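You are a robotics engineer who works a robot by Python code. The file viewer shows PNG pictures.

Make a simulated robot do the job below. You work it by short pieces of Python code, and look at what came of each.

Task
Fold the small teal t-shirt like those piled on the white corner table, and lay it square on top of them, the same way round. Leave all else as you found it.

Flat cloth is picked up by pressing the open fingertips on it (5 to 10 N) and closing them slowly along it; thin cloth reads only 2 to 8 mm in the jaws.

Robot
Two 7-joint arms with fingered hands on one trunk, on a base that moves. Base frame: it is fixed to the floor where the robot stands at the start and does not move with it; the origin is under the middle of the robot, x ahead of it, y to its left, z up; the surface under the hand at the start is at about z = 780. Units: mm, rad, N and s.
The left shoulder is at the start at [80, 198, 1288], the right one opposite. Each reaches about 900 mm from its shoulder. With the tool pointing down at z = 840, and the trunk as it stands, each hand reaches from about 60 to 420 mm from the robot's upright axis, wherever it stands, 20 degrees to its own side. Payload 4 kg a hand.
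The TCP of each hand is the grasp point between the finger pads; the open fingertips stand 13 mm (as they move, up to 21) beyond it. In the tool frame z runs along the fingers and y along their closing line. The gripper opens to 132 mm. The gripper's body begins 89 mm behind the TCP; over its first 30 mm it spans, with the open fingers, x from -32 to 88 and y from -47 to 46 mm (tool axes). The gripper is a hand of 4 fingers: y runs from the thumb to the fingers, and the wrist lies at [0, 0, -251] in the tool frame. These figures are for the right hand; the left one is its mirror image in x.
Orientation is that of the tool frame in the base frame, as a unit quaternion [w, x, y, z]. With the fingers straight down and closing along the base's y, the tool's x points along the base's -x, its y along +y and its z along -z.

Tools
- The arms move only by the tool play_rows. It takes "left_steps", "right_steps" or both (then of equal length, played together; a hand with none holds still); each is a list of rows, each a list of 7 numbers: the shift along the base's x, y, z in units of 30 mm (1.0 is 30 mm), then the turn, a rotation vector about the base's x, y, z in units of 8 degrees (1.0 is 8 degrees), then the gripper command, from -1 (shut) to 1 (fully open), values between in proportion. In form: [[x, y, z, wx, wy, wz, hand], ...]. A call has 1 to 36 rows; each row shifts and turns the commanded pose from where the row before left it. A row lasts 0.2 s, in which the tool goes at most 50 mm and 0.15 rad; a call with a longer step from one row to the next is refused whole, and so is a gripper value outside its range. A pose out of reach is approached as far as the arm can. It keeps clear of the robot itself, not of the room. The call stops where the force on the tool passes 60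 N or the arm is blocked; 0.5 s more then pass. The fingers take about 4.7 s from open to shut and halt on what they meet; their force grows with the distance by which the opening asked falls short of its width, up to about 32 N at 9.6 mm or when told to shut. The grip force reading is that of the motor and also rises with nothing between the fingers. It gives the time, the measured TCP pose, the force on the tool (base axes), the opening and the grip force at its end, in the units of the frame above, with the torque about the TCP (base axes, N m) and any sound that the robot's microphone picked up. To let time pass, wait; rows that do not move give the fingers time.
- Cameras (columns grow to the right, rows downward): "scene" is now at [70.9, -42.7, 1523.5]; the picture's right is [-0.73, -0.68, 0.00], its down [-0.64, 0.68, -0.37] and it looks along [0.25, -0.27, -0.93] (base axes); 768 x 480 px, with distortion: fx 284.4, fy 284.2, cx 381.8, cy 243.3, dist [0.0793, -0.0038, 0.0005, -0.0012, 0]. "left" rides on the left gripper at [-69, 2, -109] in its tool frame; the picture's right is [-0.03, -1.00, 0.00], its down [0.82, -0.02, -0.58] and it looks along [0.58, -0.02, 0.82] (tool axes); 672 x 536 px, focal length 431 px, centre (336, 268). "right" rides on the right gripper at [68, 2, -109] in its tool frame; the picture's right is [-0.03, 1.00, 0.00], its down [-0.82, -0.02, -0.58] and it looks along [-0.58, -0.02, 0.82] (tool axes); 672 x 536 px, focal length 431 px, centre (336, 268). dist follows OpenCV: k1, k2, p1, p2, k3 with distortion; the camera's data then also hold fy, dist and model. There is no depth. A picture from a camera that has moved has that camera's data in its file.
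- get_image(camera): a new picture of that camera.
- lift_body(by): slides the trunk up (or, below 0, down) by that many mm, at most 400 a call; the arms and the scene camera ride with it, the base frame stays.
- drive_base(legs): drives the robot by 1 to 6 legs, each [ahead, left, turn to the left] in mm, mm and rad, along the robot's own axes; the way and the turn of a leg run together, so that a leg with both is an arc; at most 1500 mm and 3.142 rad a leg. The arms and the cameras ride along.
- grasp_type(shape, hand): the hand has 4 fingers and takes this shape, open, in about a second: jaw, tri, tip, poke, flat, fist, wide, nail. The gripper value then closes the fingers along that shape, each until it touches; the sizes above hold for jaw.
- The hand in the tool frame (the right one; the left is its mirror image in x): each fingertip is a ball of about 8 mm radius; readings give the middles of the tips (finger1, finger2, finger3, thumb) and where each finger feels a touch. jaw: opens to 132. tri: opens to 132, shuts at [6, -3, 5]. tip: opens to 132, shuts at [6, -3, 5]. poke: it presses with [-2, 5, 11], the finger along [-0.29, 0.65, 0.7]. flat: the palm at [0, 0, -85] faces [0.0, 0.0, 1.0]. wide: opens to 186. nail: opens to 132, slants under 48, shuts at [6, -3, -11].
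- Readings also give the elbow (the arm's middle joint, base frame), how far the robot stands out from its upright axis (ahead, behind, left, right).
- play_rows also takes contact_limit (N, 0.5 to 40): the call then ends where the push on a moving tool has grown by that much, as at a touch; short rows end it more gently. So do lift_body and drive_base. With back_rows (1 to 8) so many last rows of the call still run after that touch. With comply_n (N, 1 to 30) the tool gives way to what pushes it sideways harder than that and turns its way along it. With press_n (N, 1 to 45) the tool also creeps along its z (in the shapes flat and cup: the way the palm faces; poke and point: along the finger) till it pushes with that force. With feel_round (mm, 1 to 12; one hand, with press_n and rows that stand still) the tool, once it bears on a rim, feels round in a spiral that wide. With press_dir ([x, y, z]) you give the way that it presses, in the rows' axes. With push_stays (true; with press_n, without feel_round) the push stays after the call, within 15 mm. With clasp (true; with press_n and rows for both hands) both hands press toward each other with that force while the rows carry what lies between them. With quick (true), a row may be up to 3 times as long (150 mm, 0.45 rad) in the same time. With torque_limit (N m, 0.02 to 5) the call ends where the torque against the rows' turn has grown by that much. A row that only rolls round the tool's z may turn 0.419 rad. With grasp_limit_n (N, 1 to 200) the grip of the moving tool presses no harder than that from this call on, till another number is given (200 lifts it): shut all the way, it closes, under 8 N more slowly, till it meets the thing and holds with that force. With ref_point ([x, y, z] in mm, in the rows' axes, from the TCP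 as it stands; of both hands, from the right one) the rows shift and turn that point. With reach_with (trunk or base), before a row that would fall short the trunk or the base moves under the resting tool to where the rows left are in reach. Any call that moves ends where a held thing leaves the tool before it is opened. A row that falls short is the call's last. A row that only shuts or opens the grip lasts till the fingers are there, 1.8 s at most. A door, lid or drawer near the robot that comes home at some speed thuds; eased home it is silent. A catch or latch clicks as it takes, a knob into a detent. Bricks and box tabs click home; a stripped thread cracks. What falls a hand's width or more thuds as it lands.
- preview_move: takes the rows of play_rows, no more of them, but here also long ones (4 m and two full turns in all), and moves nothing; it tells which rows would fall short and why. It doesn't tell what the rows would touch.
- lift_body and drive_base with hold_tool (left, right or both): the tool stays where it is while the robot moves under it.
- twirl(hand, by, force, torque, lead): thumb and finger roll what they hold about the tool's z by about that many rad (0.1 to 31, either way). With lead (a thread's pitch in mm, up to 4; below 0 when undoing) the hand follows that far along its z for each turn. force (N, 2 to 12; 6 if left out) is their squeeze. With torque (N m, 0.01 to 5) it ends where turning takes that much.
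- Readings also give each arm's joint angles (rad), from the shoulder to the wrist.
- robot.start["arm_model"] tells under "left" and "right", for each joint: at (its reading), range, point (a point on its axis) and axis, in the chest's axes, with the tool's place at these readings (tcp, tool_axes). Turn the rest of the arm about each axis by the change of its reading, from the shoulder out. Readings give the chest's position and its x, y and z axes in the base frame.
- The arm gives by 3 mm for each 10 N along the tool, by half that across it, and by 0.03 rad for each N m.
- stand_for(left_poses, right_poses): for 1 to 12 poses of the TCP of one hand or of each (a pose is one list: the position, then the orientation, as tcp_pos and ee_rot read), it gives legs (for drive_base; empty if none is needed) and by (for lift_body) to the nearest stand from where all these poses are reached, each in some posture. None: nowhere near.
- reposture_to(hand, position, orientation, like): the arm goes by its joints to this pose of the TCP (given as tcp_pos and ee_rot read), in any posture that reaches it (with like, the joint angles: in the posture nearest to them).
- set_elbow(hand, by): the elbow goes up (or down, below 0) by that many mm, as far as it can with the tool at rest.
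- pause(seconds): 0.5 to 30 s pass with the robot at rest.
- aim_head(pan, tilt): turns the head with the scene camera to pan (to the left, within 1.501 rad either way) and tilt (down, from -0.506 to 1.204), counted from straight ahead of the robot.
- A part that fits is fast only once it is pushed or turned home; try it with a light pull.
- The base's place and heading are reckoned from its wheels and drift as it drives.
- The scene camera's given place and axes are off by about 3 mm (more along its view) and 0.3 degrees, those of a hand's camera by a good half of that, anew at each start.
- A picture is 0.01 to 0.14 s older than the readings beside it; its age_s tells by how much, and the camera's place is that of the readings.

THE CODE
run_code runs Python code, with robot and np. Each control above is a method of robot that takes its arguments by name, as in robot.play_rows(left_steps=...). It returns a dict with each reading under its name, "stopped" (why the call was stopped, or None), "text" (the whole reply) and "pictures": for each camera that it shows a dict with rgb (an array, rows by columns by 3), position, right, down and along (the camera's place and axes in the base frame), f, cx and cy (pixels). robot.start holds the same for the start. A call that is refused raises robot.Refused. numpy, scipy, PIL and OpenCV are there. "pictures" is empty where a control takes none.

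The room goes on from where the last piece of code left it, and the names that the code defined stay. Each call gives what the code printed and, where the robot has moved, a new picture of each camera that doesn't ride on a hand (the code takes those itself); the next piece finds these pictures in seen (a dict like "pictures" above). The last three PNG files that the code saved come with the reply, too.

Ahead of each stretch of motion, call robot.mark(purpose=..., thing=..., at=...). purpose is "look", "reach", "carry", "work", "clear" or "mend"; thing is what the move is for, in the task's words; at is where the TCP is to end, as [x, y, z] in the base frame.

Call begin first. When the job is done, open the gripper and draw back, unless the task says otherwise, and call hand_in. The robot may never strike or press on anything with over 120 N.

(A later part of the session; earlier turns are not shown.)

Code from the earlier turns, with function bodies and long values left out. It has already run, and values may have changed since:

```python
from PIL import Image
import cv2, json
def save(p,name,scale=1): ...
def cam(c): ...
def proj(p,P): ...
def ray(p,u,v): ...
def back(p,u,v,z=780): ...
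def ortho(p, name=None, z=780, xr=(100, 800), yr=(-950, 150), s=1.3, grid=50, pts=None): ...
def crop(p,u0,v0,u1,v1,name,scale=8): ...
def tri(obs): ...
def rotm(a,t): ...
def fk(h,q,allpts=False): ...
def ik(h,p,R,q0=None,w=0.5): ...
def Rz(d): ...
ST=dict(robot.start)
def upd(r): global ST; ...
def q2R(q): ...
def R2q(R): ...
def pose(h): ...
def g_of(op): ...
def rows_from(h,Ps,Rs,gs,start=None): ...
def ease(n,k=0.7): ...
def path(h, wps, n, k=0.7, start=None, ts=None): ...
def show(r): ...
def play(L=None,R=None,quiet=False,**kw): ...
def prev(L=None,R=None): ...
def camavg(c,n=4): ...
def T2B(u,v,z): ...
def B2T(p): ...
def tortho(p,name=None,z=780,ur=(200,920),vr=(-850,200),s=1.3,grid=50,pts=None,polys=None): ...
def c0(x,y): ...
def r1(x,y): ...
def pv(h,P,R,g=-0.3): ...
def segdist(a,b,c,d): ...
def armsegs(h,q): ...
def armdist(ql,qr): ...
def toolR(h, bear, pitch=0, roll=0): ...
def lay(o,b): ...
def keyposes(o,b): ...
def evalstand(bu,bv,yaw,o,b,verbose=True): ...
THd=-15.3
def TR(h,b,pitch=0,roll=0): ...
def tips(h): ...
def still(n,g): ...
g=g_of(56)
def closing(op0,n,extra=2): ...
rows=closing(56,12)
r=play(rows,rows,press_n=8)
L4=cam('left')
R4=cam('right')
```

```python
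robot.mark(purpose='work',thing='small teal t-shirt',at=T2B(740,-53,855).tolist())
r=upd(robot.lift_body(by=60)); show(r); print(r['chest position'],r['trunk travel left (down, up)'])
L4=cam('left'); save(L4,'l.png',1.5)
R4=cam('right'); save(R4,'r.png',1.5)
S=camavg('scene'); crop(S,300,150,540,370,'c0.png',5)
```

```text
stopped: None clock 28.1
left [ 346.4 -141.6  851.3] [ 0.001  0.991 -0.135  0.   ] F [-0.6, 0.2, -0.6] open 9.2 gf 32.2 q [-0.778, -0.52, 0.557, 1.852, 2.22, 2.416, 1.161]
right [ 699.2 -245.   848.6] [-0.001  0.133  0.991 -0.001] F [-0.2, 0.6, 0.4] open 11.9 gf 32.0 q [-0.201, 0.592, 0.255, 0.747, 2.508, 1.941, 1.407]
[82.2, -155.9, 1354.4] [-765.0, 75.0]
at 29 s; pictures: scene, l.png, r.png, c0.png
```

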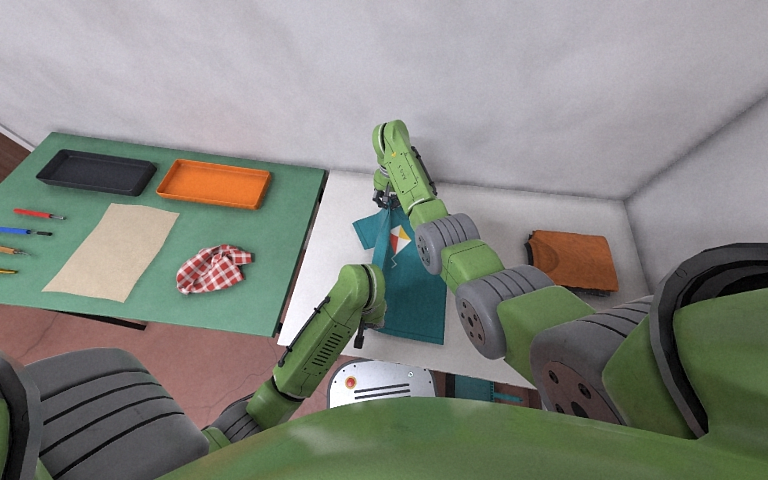

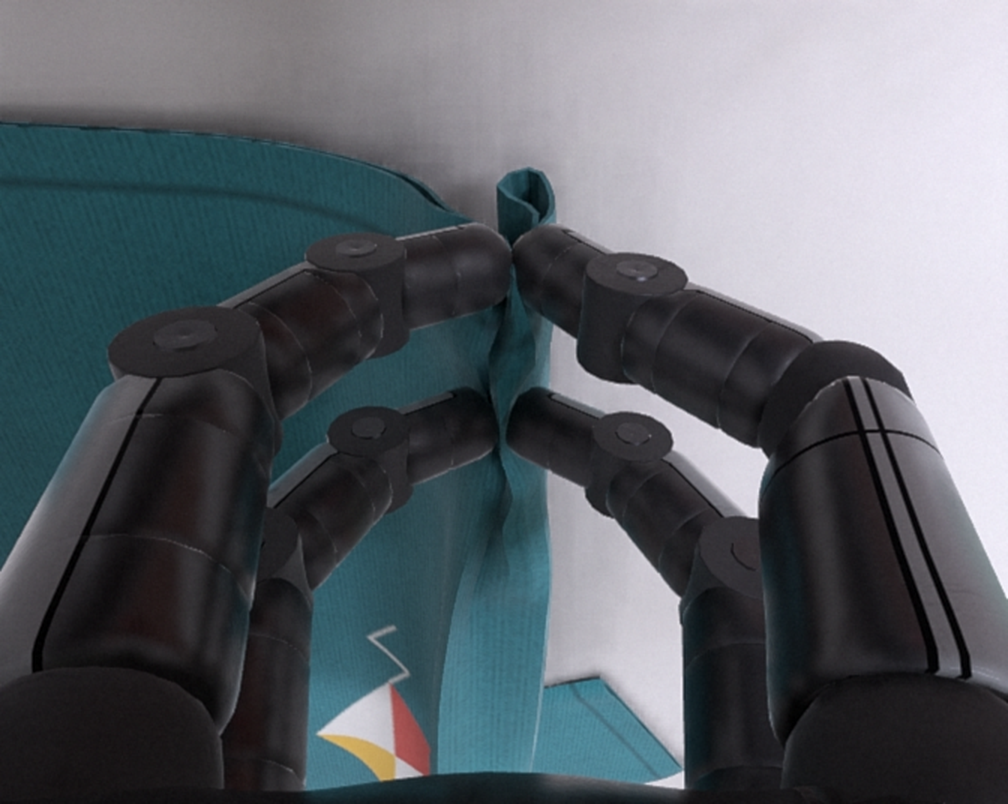

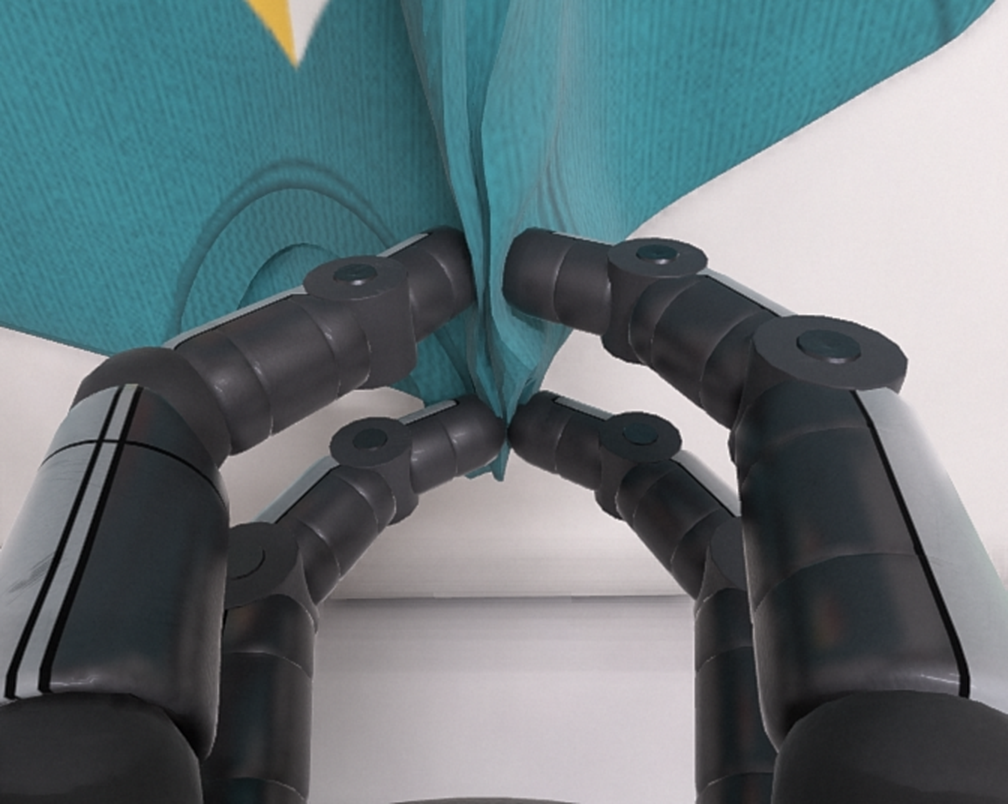

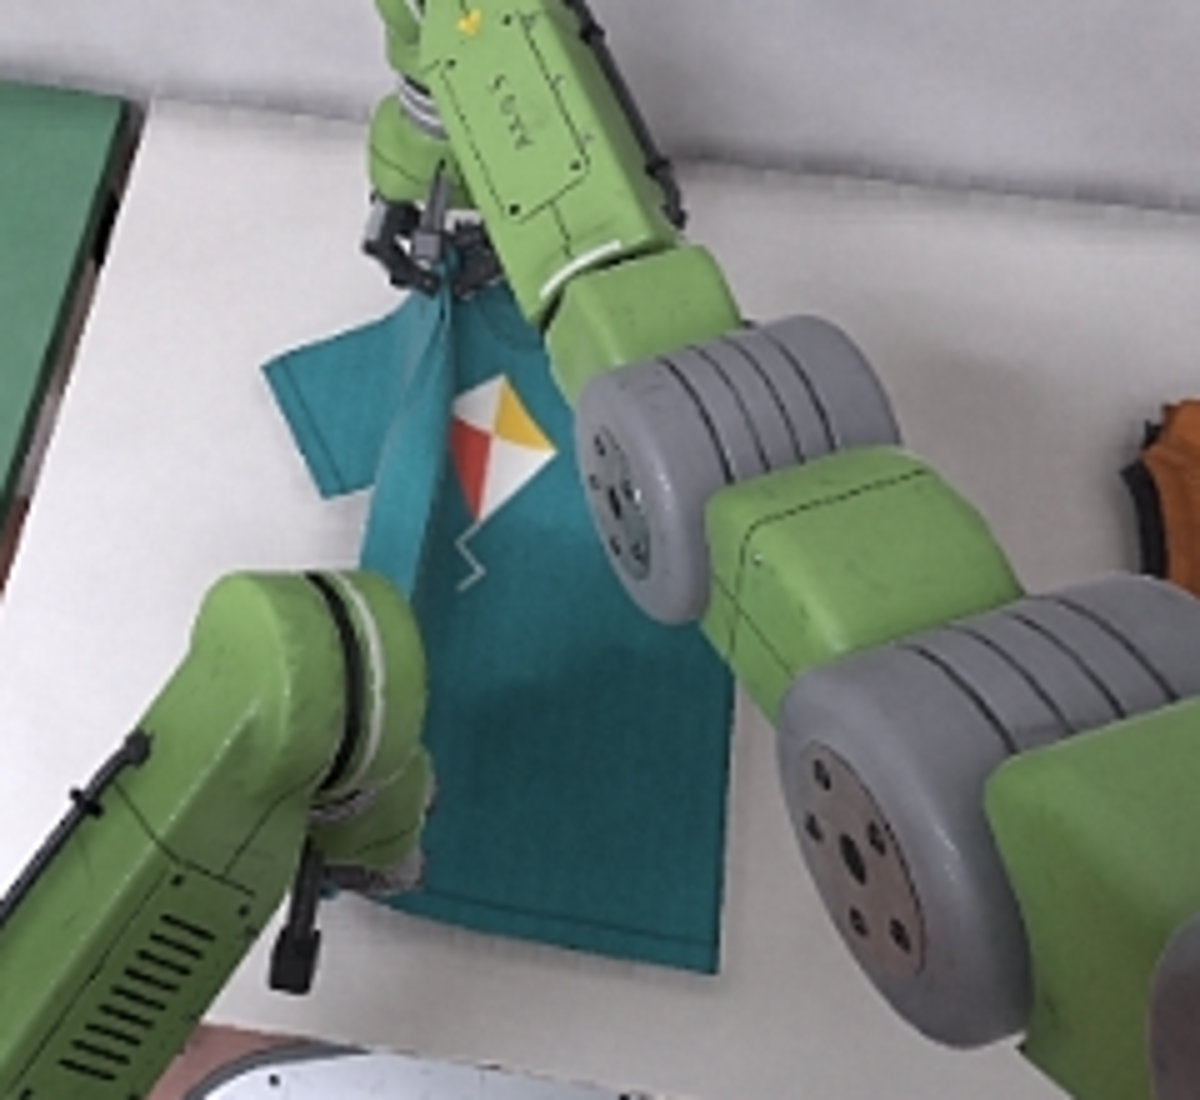

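```python
robot.mark(purpose='work',thing='small teal t-shirt',at=T2B(740,-53,920).tolist())
r=upd(robot.lift_body(by=72)); show(r); print(r['chest position'])
def LB(f,s,w,z): q=f(s,w,z); return T2B(*q)
b1=-25; f1=lay((358,-39),b1)
sep=np.linalg.norm(pose('left')[0]-pose('right')[0]); print(sep)
def both(wl,wr,n,k=0.7,ts=None,st=(None,None)):
    return path('left',wl,n,k,st[0],ts),path('right',wr,n,k,st[1],ts)
def pvw(rl,rr):
    t=robot.preview_move(left_steps=rl,right_steps=rr)['text']; print('\n'.join(l[:420] for l in t.split('\n') if 'fingertips' not in l)); return 'fall short' not in t
for pl,rol in [(0,0),(10,10),(15,15),(20,20)]:
    topL=(LB(f1,27,245,1138),TR('left',b1,pl,rol),-1); topR=(LB(f1,393,245,1138),TR('right',b1,12,10),-1)
    rl,rr=both([topL],[topR],18); print(pl,rol); pvw(rl,rr)
```

```text
stopped: None clock 30.1
left [ 346.3 -140.9  923.3] [ 0.001  0.991 -0.135  0.   ] F [-0.1, -0.5, -0.9] open 9.2 gf 32.3 q [-0.777, -0.522, 0.557, 1.852, 2.224, 2.412, 1.161]
right [ 699.2 -244.8  920.1] [ 0.     0.134  0.991 -0.001] F [-0.1, 0.0, -0.7] open 11.9 gf 31.7 q [-0.201, 0.593, 0.253, 0.742, 2.512, 1.936, 1.41]
[81.9, -155.8, 1426.9]
367.89109801679086
0 0
left hand would fall short: row 14, 15, 16, 17 (row 14: joint 3, 6 at its end (1 is at the shoulder); short by 21.0 mm and 0.035 rad; no clear posture reaches the last pose from here; it does with the base -71.0 mm ahead and 71.0 to the left; it does with the tool turned by [0.192, -0.175, 0.0] rad about the base axes; with reach_with the robot looks for a place from which the rows are in reach)
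10 10
every row is in reach
15 15
every row is in reach
20 20
every row is in reach
at 30 s; pictures: scene
```

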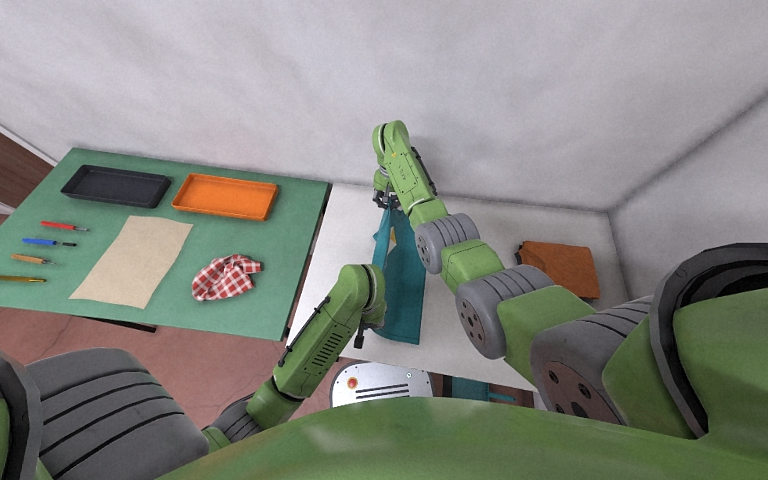

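```python
topL=(LB(f1,27,245,1138),TR('left',b1,9,14),-1); topR=(LB(f1,394,245,1138),TR('right',b1,10,12),-1)
endL=(LB(f1,27,-85,800),TR('left',b1,0,0),-1); endR=(LB(f1,394,-85,800),TR('right',b1,0,15),-1)
a=both([topL],[topR],10); b=both([endL],[endR],16,st=(topL[:2],topR[:2]))
ok=pvw(a[0]+b[0],a[1]+b[1])
if ok:
    robot.mark(purpose='work',thing='small teal t-shirt',at=topR[0].tolist())
    rl,rr=both([topL],[topR],20,k=0.9)
    r=play(rl+still(2,-1),rr+still(2,-1)); print(r['chest position'])
    L4=cam('left'); save(L4,'l.png',1.3)
    R4=cam('right'); save(R4,'r.png',1.3)
    S=camavg('scene'); crop(S,220,60,520,380,'c0.png',3)
```

```text
right hand would fall short: row 26 (row 26: joint 5 at its end (1 is at the shoulder); short by 12.0 mm and 0.0 rad; another posture of the arm reaches the last pose; with reach_with the robot looks for a place from which the rows are in reach)
at 30 s; pictures: scene
```

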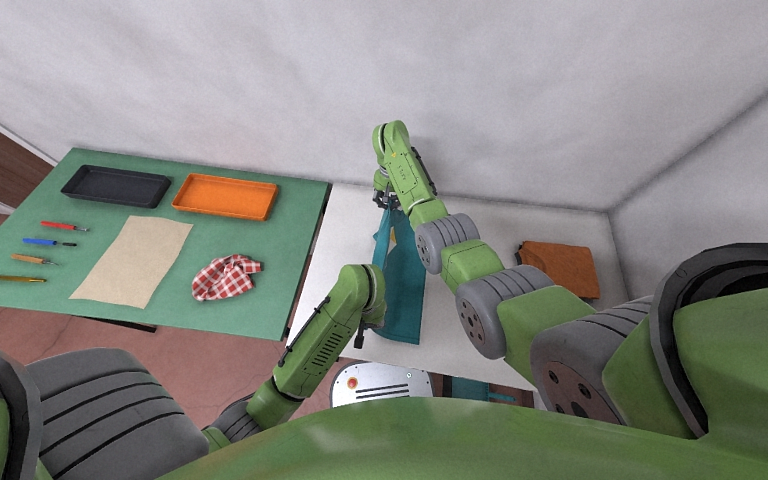

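```python
endR=(LB(f1,394,-85,800),TR('right',b1,0,3),-1)
a=both([topL],[topR],10); b=both([endL],[endR],16,st=(topL[:2],topR[:2]))
ok=pvw(a[0]+b[0],a[1]+b[1])
if ok:
    robot.mark(purpose='work',thing='small teal t-shirt',at=topR[0].tolist())
    rl,rr=both([topL],[topR],20,k=0.9)
    r=play(rl+still(2,-1),rr+still(2,-1)); print(r['chest position'])
    L4=cam('left'); save(L4,'l.png',1.3)
    R4=cam('right'); save(R4,'r.png',1.3)
    S=camavg('scene'); crop(S,220,60,520,380,'c0.png',3)
```

```text
every row is in reach
stopped: None clock 34.9
left [ 514.1   37.7 1137.9] [-0.088  0.932 -0.331  0.118] F [0.1, -1.2, 2.5] open 9.2 gf 31.9 q [-0.091, -0.763, 1.515, 1.511, 1.93, 2.63, -0.173]
right [ 794.3 -199.6 1137.9] [0.115 0.331 0.934 0.068] F [-2.3, -0.6, -1.1] open 11.9 gf 32.3 q [-0.244, 0.829, 0.335, 0.846, 2.374, 2.164, 1.737]
[82.8, -155.3, 1431.2]
at 35 s; pictures: scene, l.png, r.png, c0.png
```

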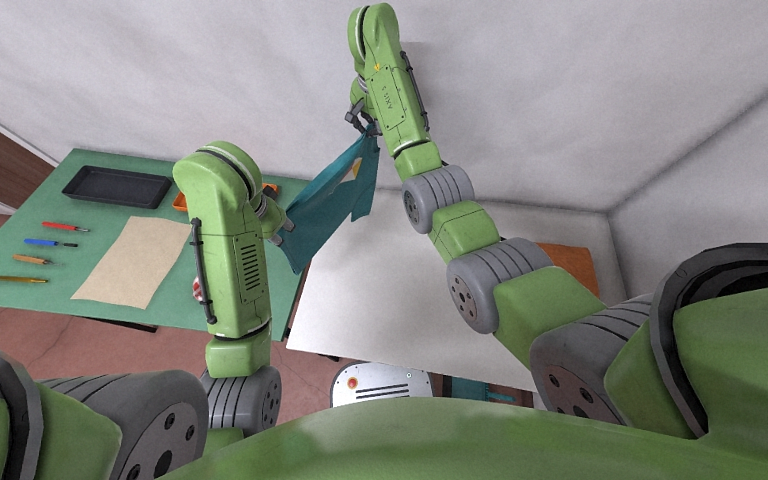

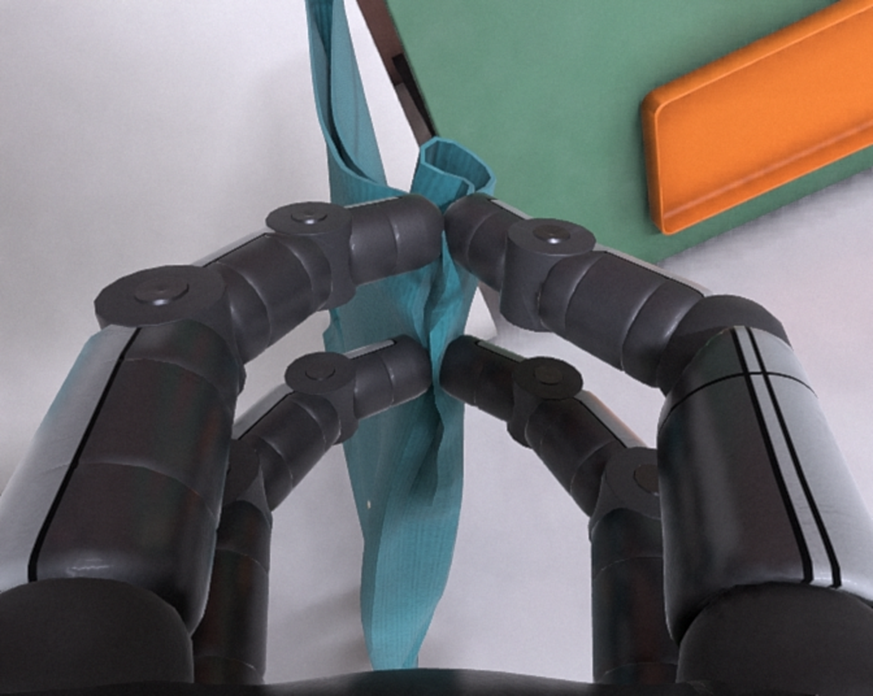

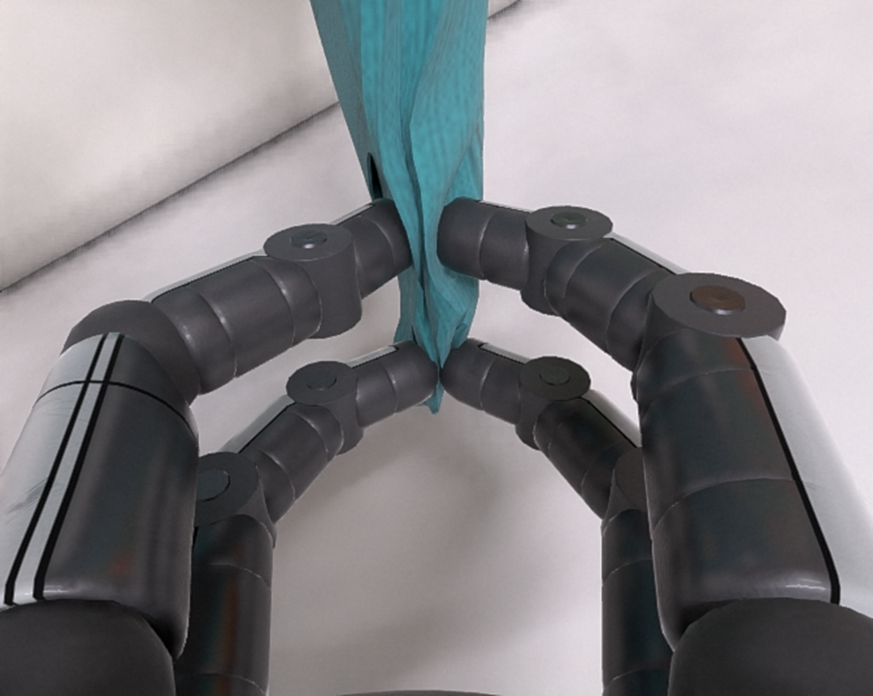

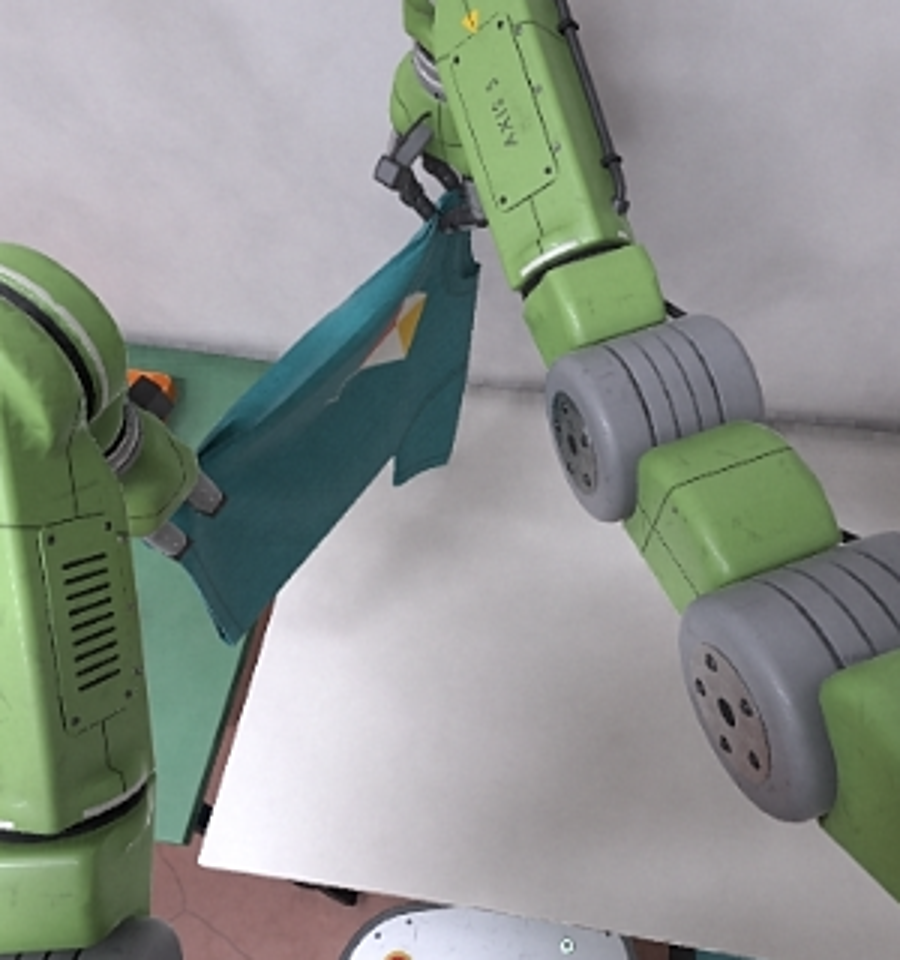

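```python
S=camavg('scene',6); crop(S,320,150,410,250,'c0.png',10)
pl,pr=pose('left')[0],pose('right')[0]; nrm=np.cross(pr-pl,[0,0,1]); nrm/=np.linalg.norm(nrm)
for uv in [(369,214.7),(351.5,222),(297,274.5),(350.5,213)]:
    d=ray(S,*uv); t=((pl-S['position'])@nrm)/(d@nrm); print(np.round(B2T(S['position']+t*d)), np.round(B2T(back(S,*uv,781))))
```

```text
[802.  25. 732.] [771.  18. 781.]
[709.  68. 818.] [731.  76. 781.]
[473. 178. 880.] [506. 214. 781.]
[712.  67. 872.] [769.  87. 781.]
at 35 s; pictures: c0.png
```

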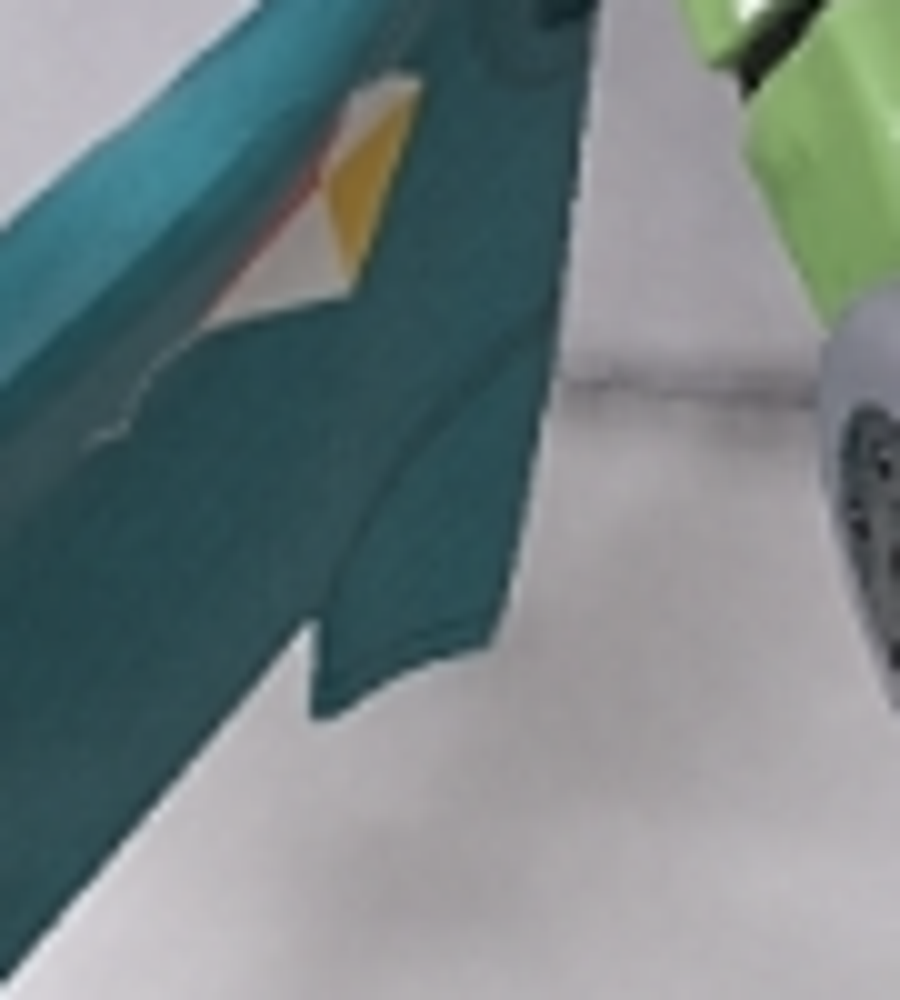

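```python
def fe(s,w,z): return T2B(*f1(s,w,z))
for wend,ds,rolL in [(-135,10,0),(-125,10,0),(-115,10,0),(-135,10,-10)]:
    mid=[(fe(27,150,1075),TR('left',b1,5,10),-1),(fe(394,150,1075),TR('right',b1,5,10),-1)]
    endL=(fe(27+ds,wend,803),TR('left',b1,0,rolL),-1); endR=(fe(394+ds,wend,803),TR('right',b1,0,0),-1)
    rl,rr=both([mid[0],endL],[mid[1],endR],30,k=0.6); print(wend,rolL,np.round(B2T(endL[0])),np.round(B2T(endR[0]))); pvw(rl,rr)
```

```text
-135 0 [ 334. -177.  803.] [ 667. -332.  803.]
every row is in reach
-125 0 [ 339. -168.  803.] [ 671. -323.  803.]
every row is in reach
-115 0 [ 343. -159.  803.] [ 676. -314.  803.]
every row is in reach
-135 -10 [ 334. -177.  803.] [ 667. -332.  803.]
every row is in reach
at 35 s; pictures: scene
```

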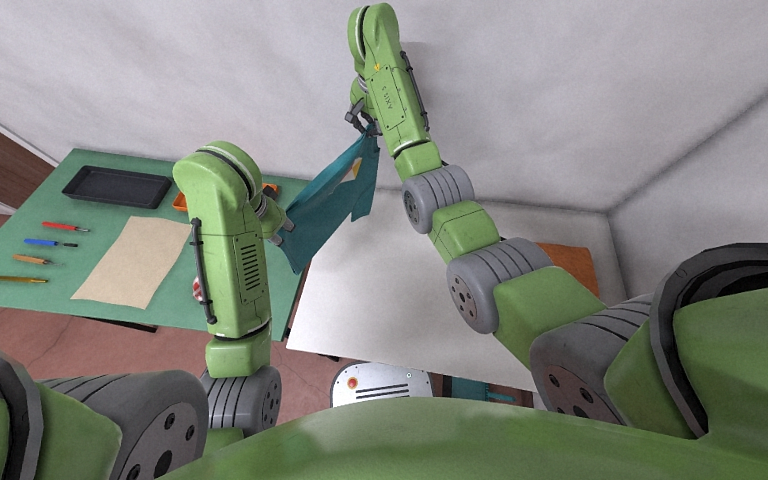

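```python
robot.mark(purpose='work',thing='small teal t-shirt',at=fe(404,-135,803).tolist())
m1=[(fe(29,160,1080),TR('left',b1,6,11),-1),(fe(396,160,1080),TR('right',b1,6,10),-1)]
m2=[(fe(32,55,985),TR('left',b1,3,6),-1),(fe(399,55,985),TR('right',b1,3,6),-1)]
rl,rr=both([m1[0],m2[0]],[m1[1],m2[1]],16,k=0.6)
if pvw(rl,rr):
    r=play(rl,rr)
    L4=cam('left'); save(L4,'l.png',1.3)
    R4=cam('right'); save(R4,'r.png',1.3)
    S=camavg('scene'); crop(S,250,100,520,380,'c0.png',4)
```

```text
every row is in reach
stopped: None clock 38.9
left [ 394.5 -112.4  986.1] [-0.04   0.938 -0.341  0.042] F [0.3, 0.1, 0.8] open 9.2 gf 32.1 q [-0.675, -0.667, 0.906, 1.752, 2.039, 2.508, 0.517]
right [ 674.2 -349.4  985.8] [0.046 0.345 0.937 0.042] F [1.4, 0.7, 1.7] open 11.9 gf 32.1 q [0.012, 0.276, 0.457, 1.178, 2.381, 2.25, 1.468]
at 40 s; pictures: scene, l.png, r.png, c0.png
```

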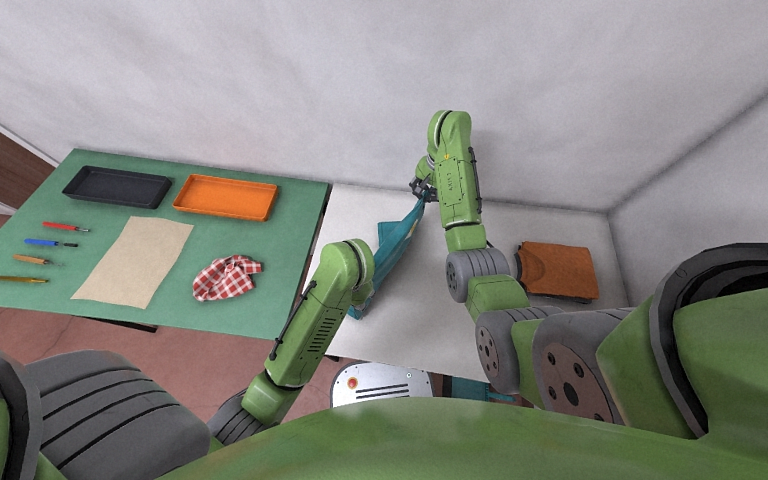

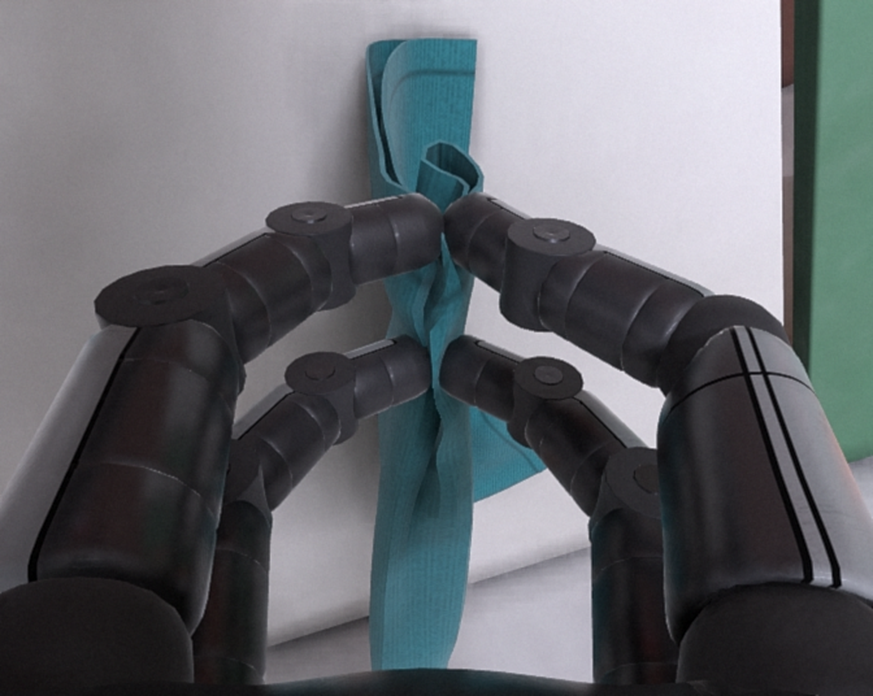

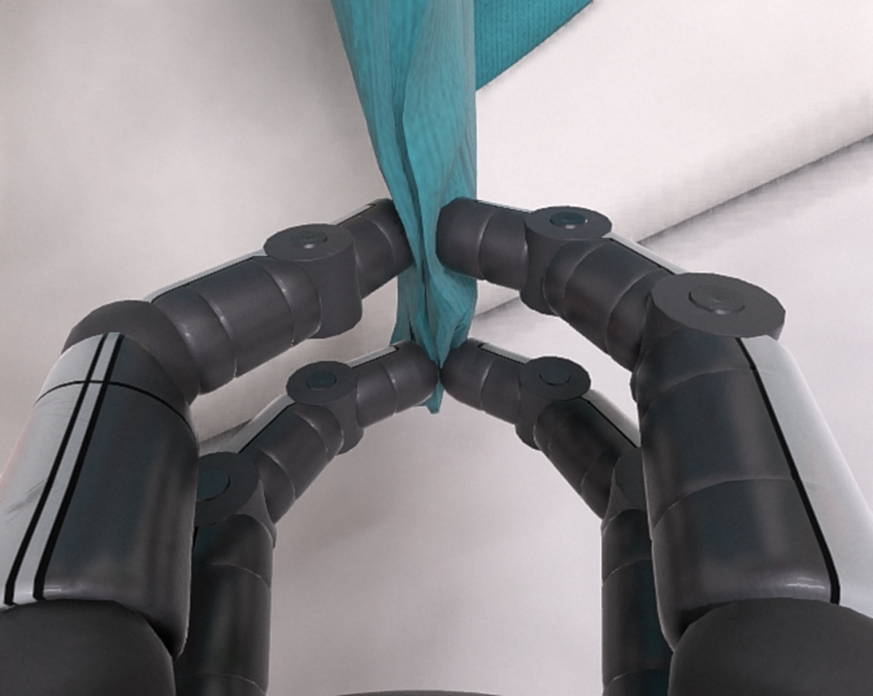

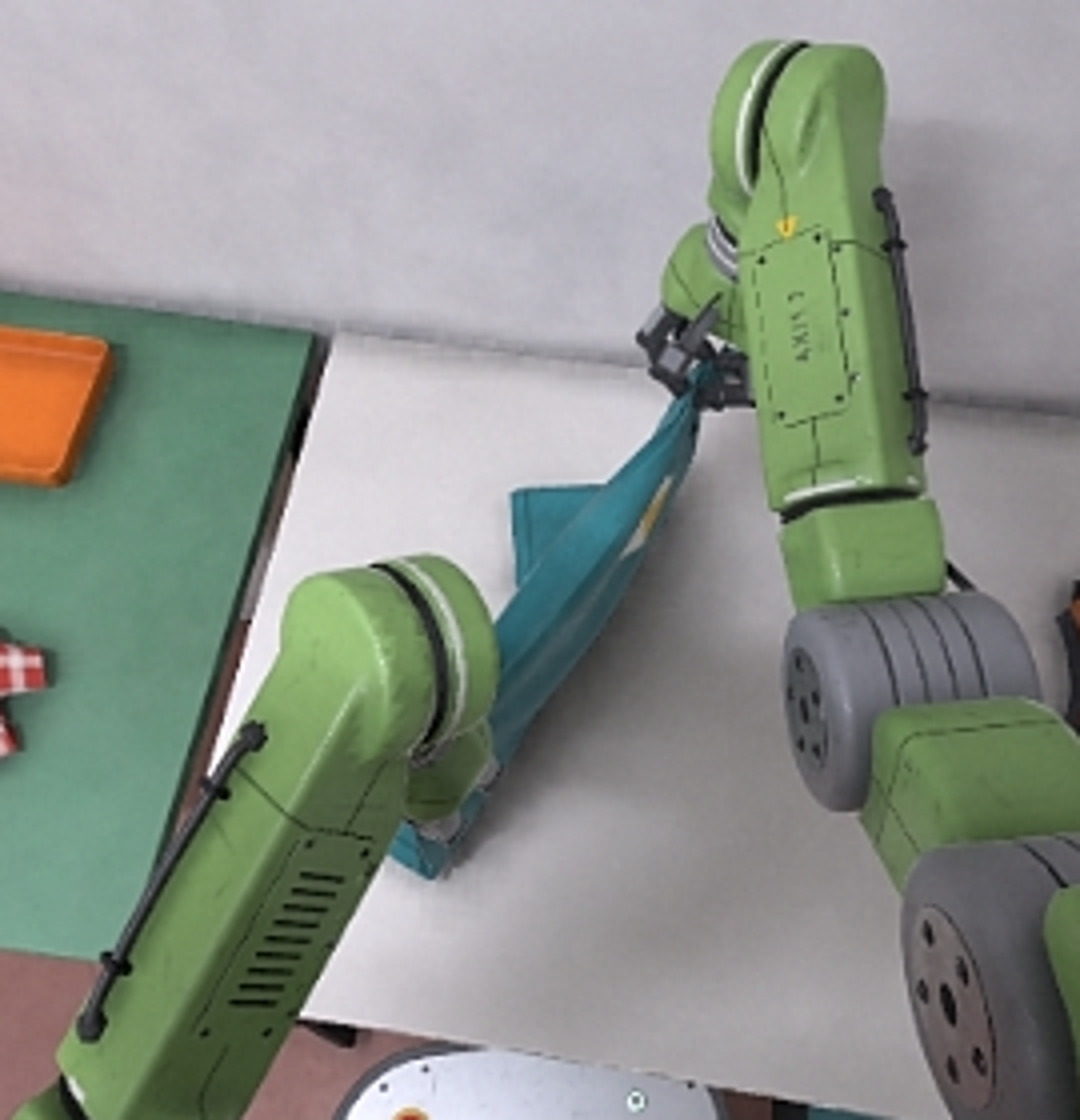

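```python
e=np.radians(b1); S1v=np.array([np.cos(e),np.sin(e)]); W1v=np.array([-np.sin(e),np.cos(e)])
def sw(P,o=(358,-39)): d=B2T(P)[:2]-np.array(o); return np.round([d@S1v,d@W1v])
hc=sw(back(L4,476/1.3,40/1.3,784)); print('hem corner',hc,'sleeve tip',sw(back(S,250+511/4,100+493/4,784)))
wend=float(np.clip(hc[1]-(254-28)-8,-145,-110)); print(wend)
endL=(fe(37,wend,803),TR('left',b1,0,0),-1); endR=(fe(404,wend,803),TR('right',b1,0,0),-1)
rl,rr=both([endL],[endR],18,k=0.7)
if pvw(rl,rr):
    r=play(rl,rr)
    L4=cam('left'); save(L4,'l.png',1.3)
    R4=cam('right'); save(R4,'r.png',1.3)
    S=camavg('scene'); tortho(S,'o0.png',z=784,ur=(250,920),vr=(-600,200),s=1.5);
```

```text
hem corner [10. 94.] sleeve tip [336. 177.]
-140.0
every row is in reach
stopped: None clock 44.5
left [ 272.3 -262.6  802.4] [-0.001  0.939 -0.344 -0.001] F [1.5, 0.0, 1.6] open 9.2 gf 32.1 q [-1.216, -0.194, 0.295, 1.428, 2.553, 1.855, 1.497]
right [ 552.7 -500.2  802.8] [-0.001  0.343  0.939 -0.002] F [0.6, 0.1, -0.2] open 11.6 gf 31.9 q [0.353, 0.15, 0.216, 1.107, 2.588, 1.773, 1.368]
at 45 s; pictures: scene, l.png, r.png, o0.png
```

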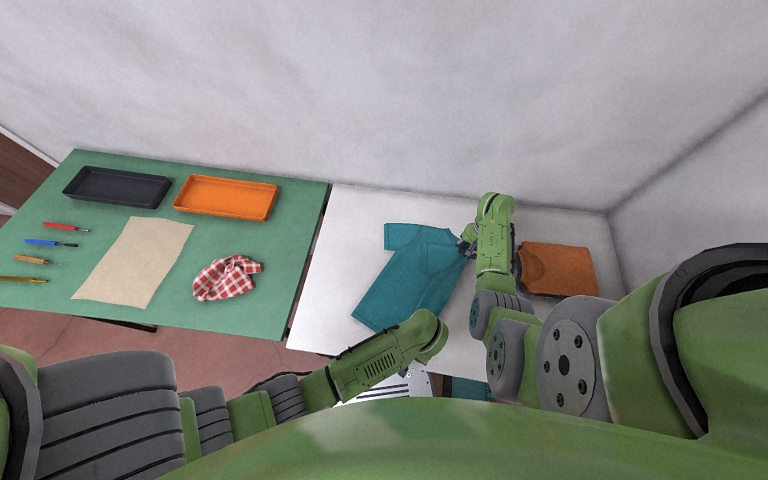

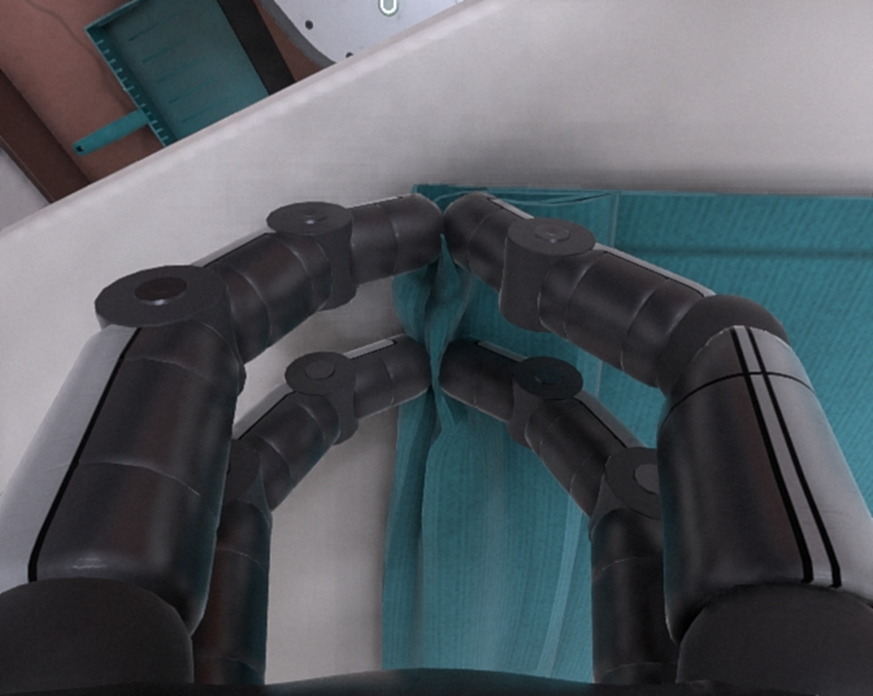

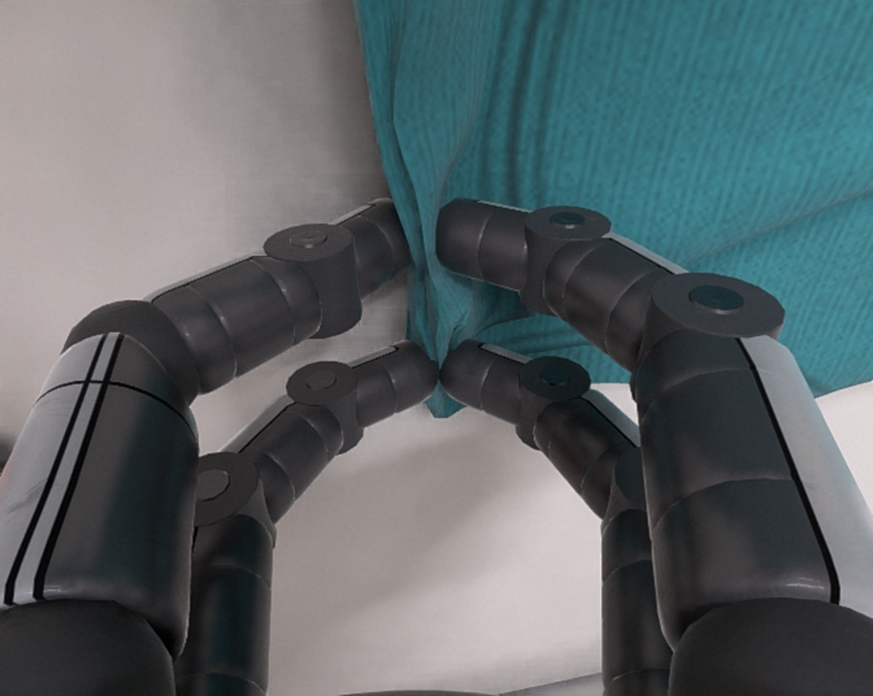

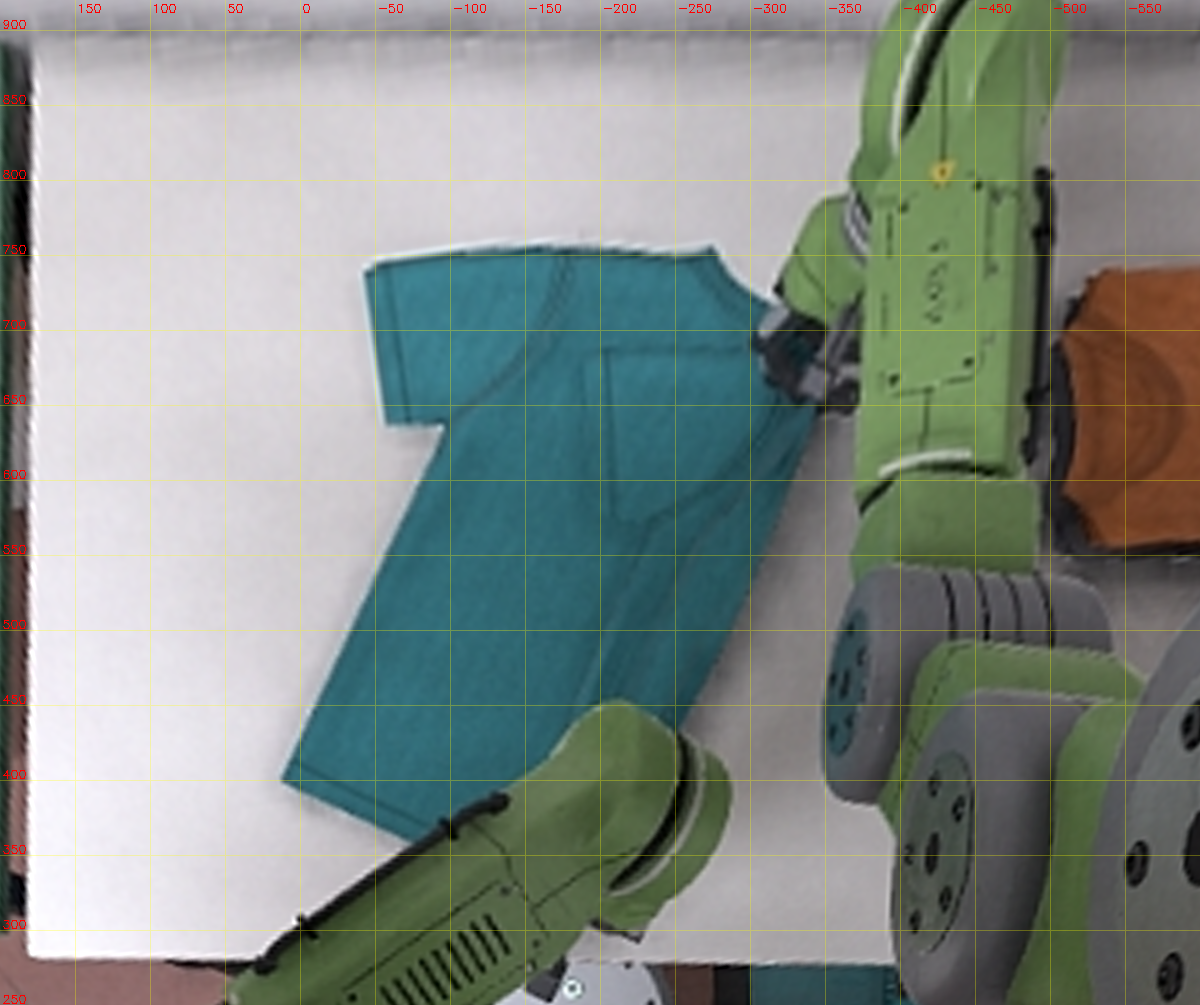

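```python
robot.mark(purpose='clear',thing='small teal t-shirt',at=fe(404,-175,806).tolist())
wl=[(fe(37,-146,803),TR('left',b1),g_of(10)),(fe(37,-175,805),TR('left',b1),g_of(46))]
wr=[(fe(404,-146,803),TR('right',b1),g_of(10)),(fe(404,-175,805),TR('right',b1),g_of(46))]
rl,rr=both(wl,wr,11,k=0.2)
if pvw(rl,rr):
    r=play(rl,rr)
    L4=cam('left'); save(L4,'l.png',1.3)
    R4=cam('right'); save(R4,'r.png',1.3)
    S=camavg('scene'); tortho(S,'o0.png',z=784,ur=(250,920),vr=(-600,200),s=1.5);
```

```text
every row is in reach
stopped: None clock 47.4
left [ 250.6 -289.3  804.6] [-0.001  0.939 -0.344 -0.001] F [-0.1, 0.5, 1.5] open 43.2 gf 0.0 q [-1.302, -0.133, 0.284, 1.379, 2.552, 1.859, 1.581]
right [ 530.6 -526.7  805.9] [-0.001  0.344  0.939 -0.002] F [-0.7, 0.6, -0.8] open 45.6 gf 0.0 q [0.431, 0.101, 0.241, 1.15, 2.574, 1.801, 1.278]
at 47 s; pictures: scene, l.png, r.png, o0.png
```

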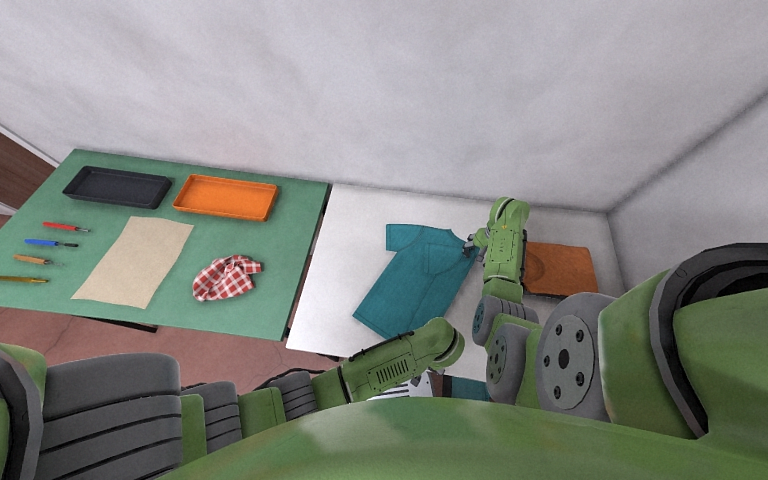

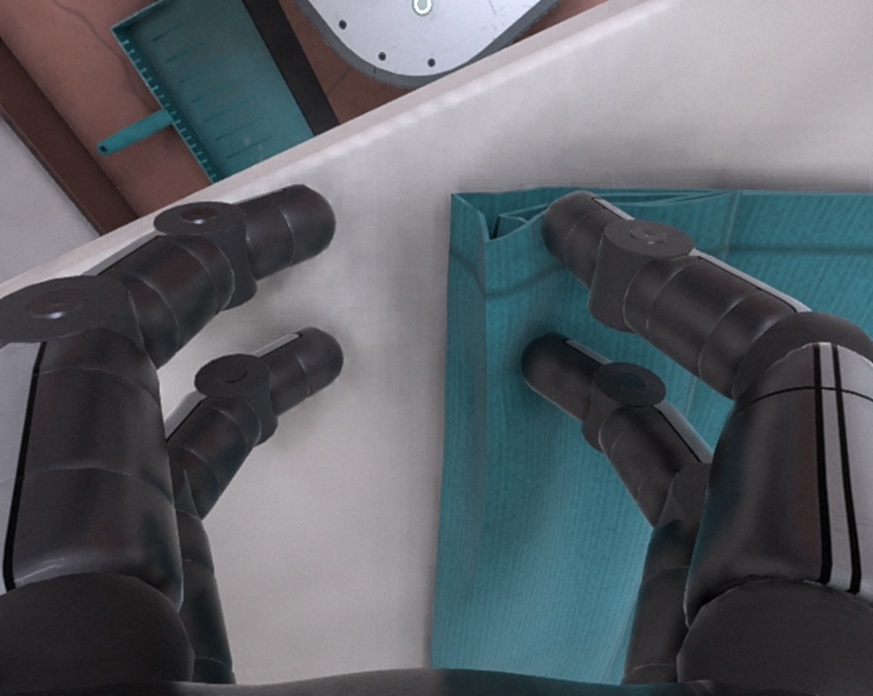

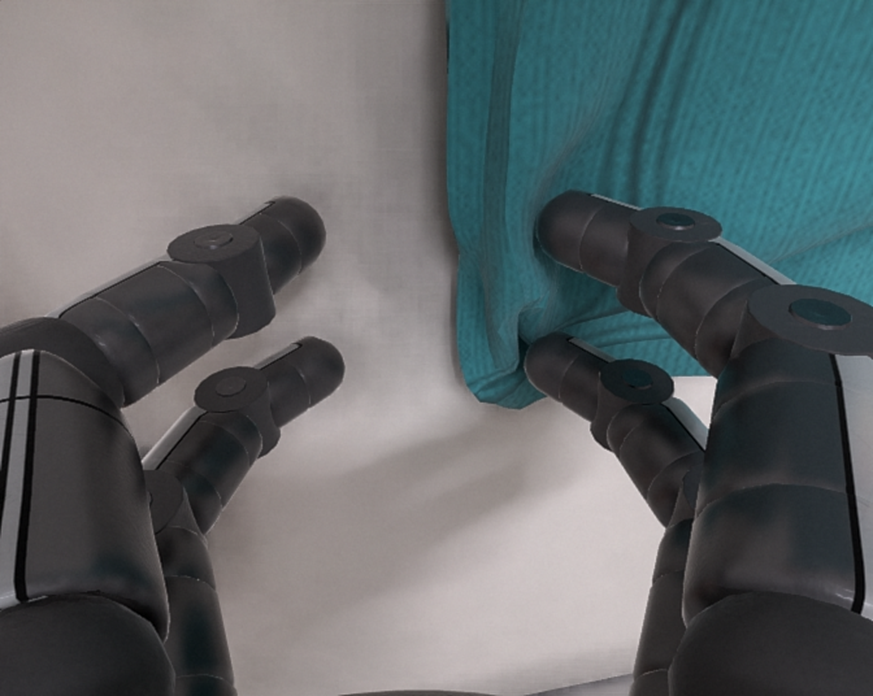

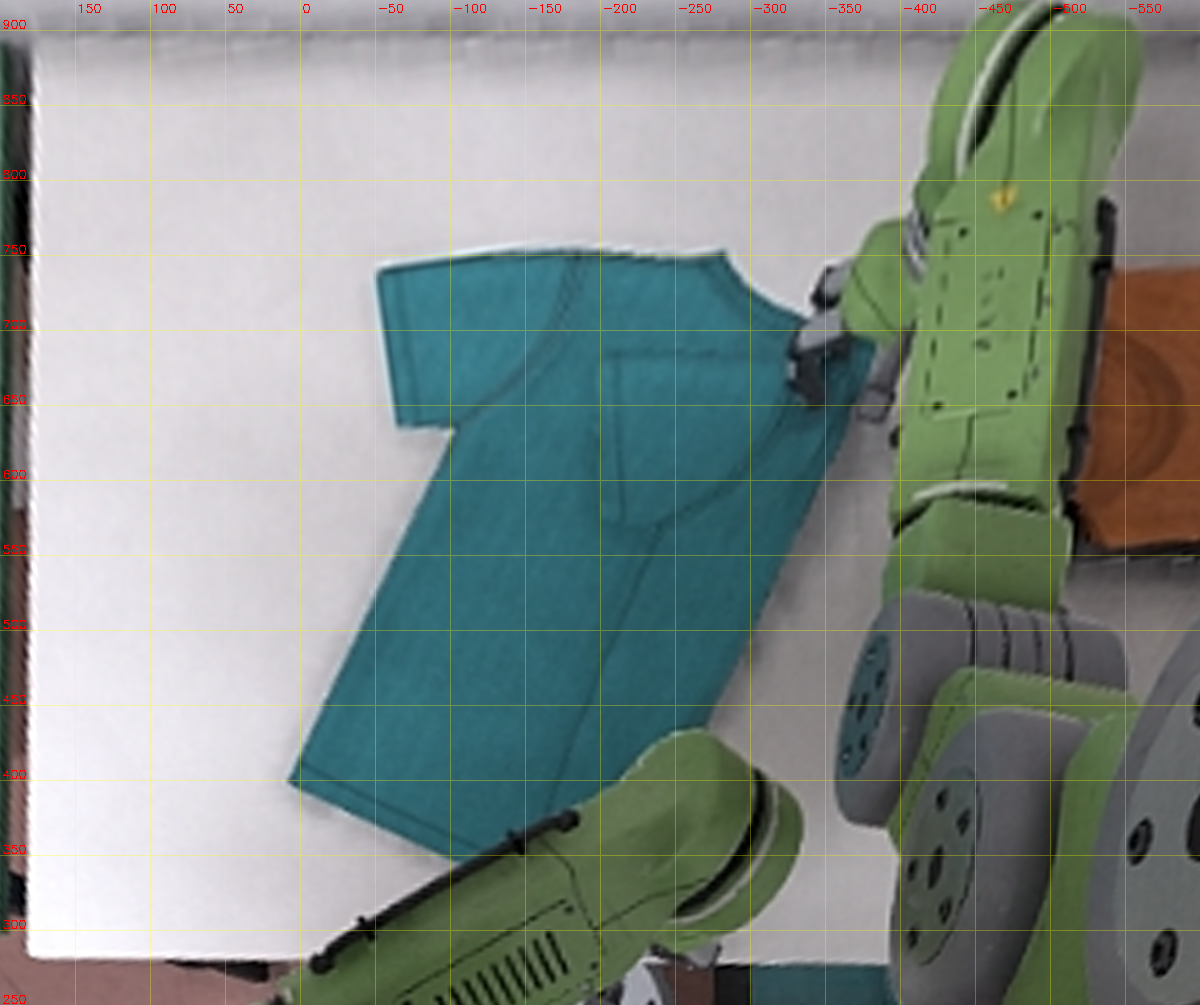

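```python
def sortho(p,name,o,b,z=785,sr=(-40,500),wr=(-160,320),s=2.0,grid=20,pts=None,polys=None):
    e=np.radians(b+THd); Sx=np.array([np.cos(e),np.sin(e),0]); Wx=np.array([-np.sin(e),np.cos(e),0])
    M=np.array([Sx,Wx,[0,0,1]]); O=T2B(o[0],o[1],0); q=dict(p)
    q['position']=M@(p['position']-O)
    for k in ('right','down','along'): q[k]=M@p[k]
    raw=ortho(q,name,z,sr,wr,s,grid,pts)
    if polys and name:
        im=np.array(Image.open(name))
        for P in polys:
            cv2.polylines(im,[np.array([[(wr[1]-a[1])*s,(sr[1]-a[0])*s] for a in P]).round().astype(np.int32)],True,(255,0,255),1)
        Image.fromarray(im).save(name)
    return raw
o2=(399-166*0.427,8-166*0.904); b2=-25.3; print(o2)
S5=camavg('scene',10); L5=camavg('left'); R5=camavg('right')
sortho(S5,'o0.png',o2,b2)
sortho(L5,'o1.png',o2,b2,z=788,sr=(-40,260),wr=(-160,140),s=3.3)
sortho(R5,'o2.png',o2,b2,z=788,sr=(280,520),wr=(-200,100),s=3.3);
```

```text
(328.118, -142.064)
at 47 s; pictures: o0.png, o1.png, o2.png
```

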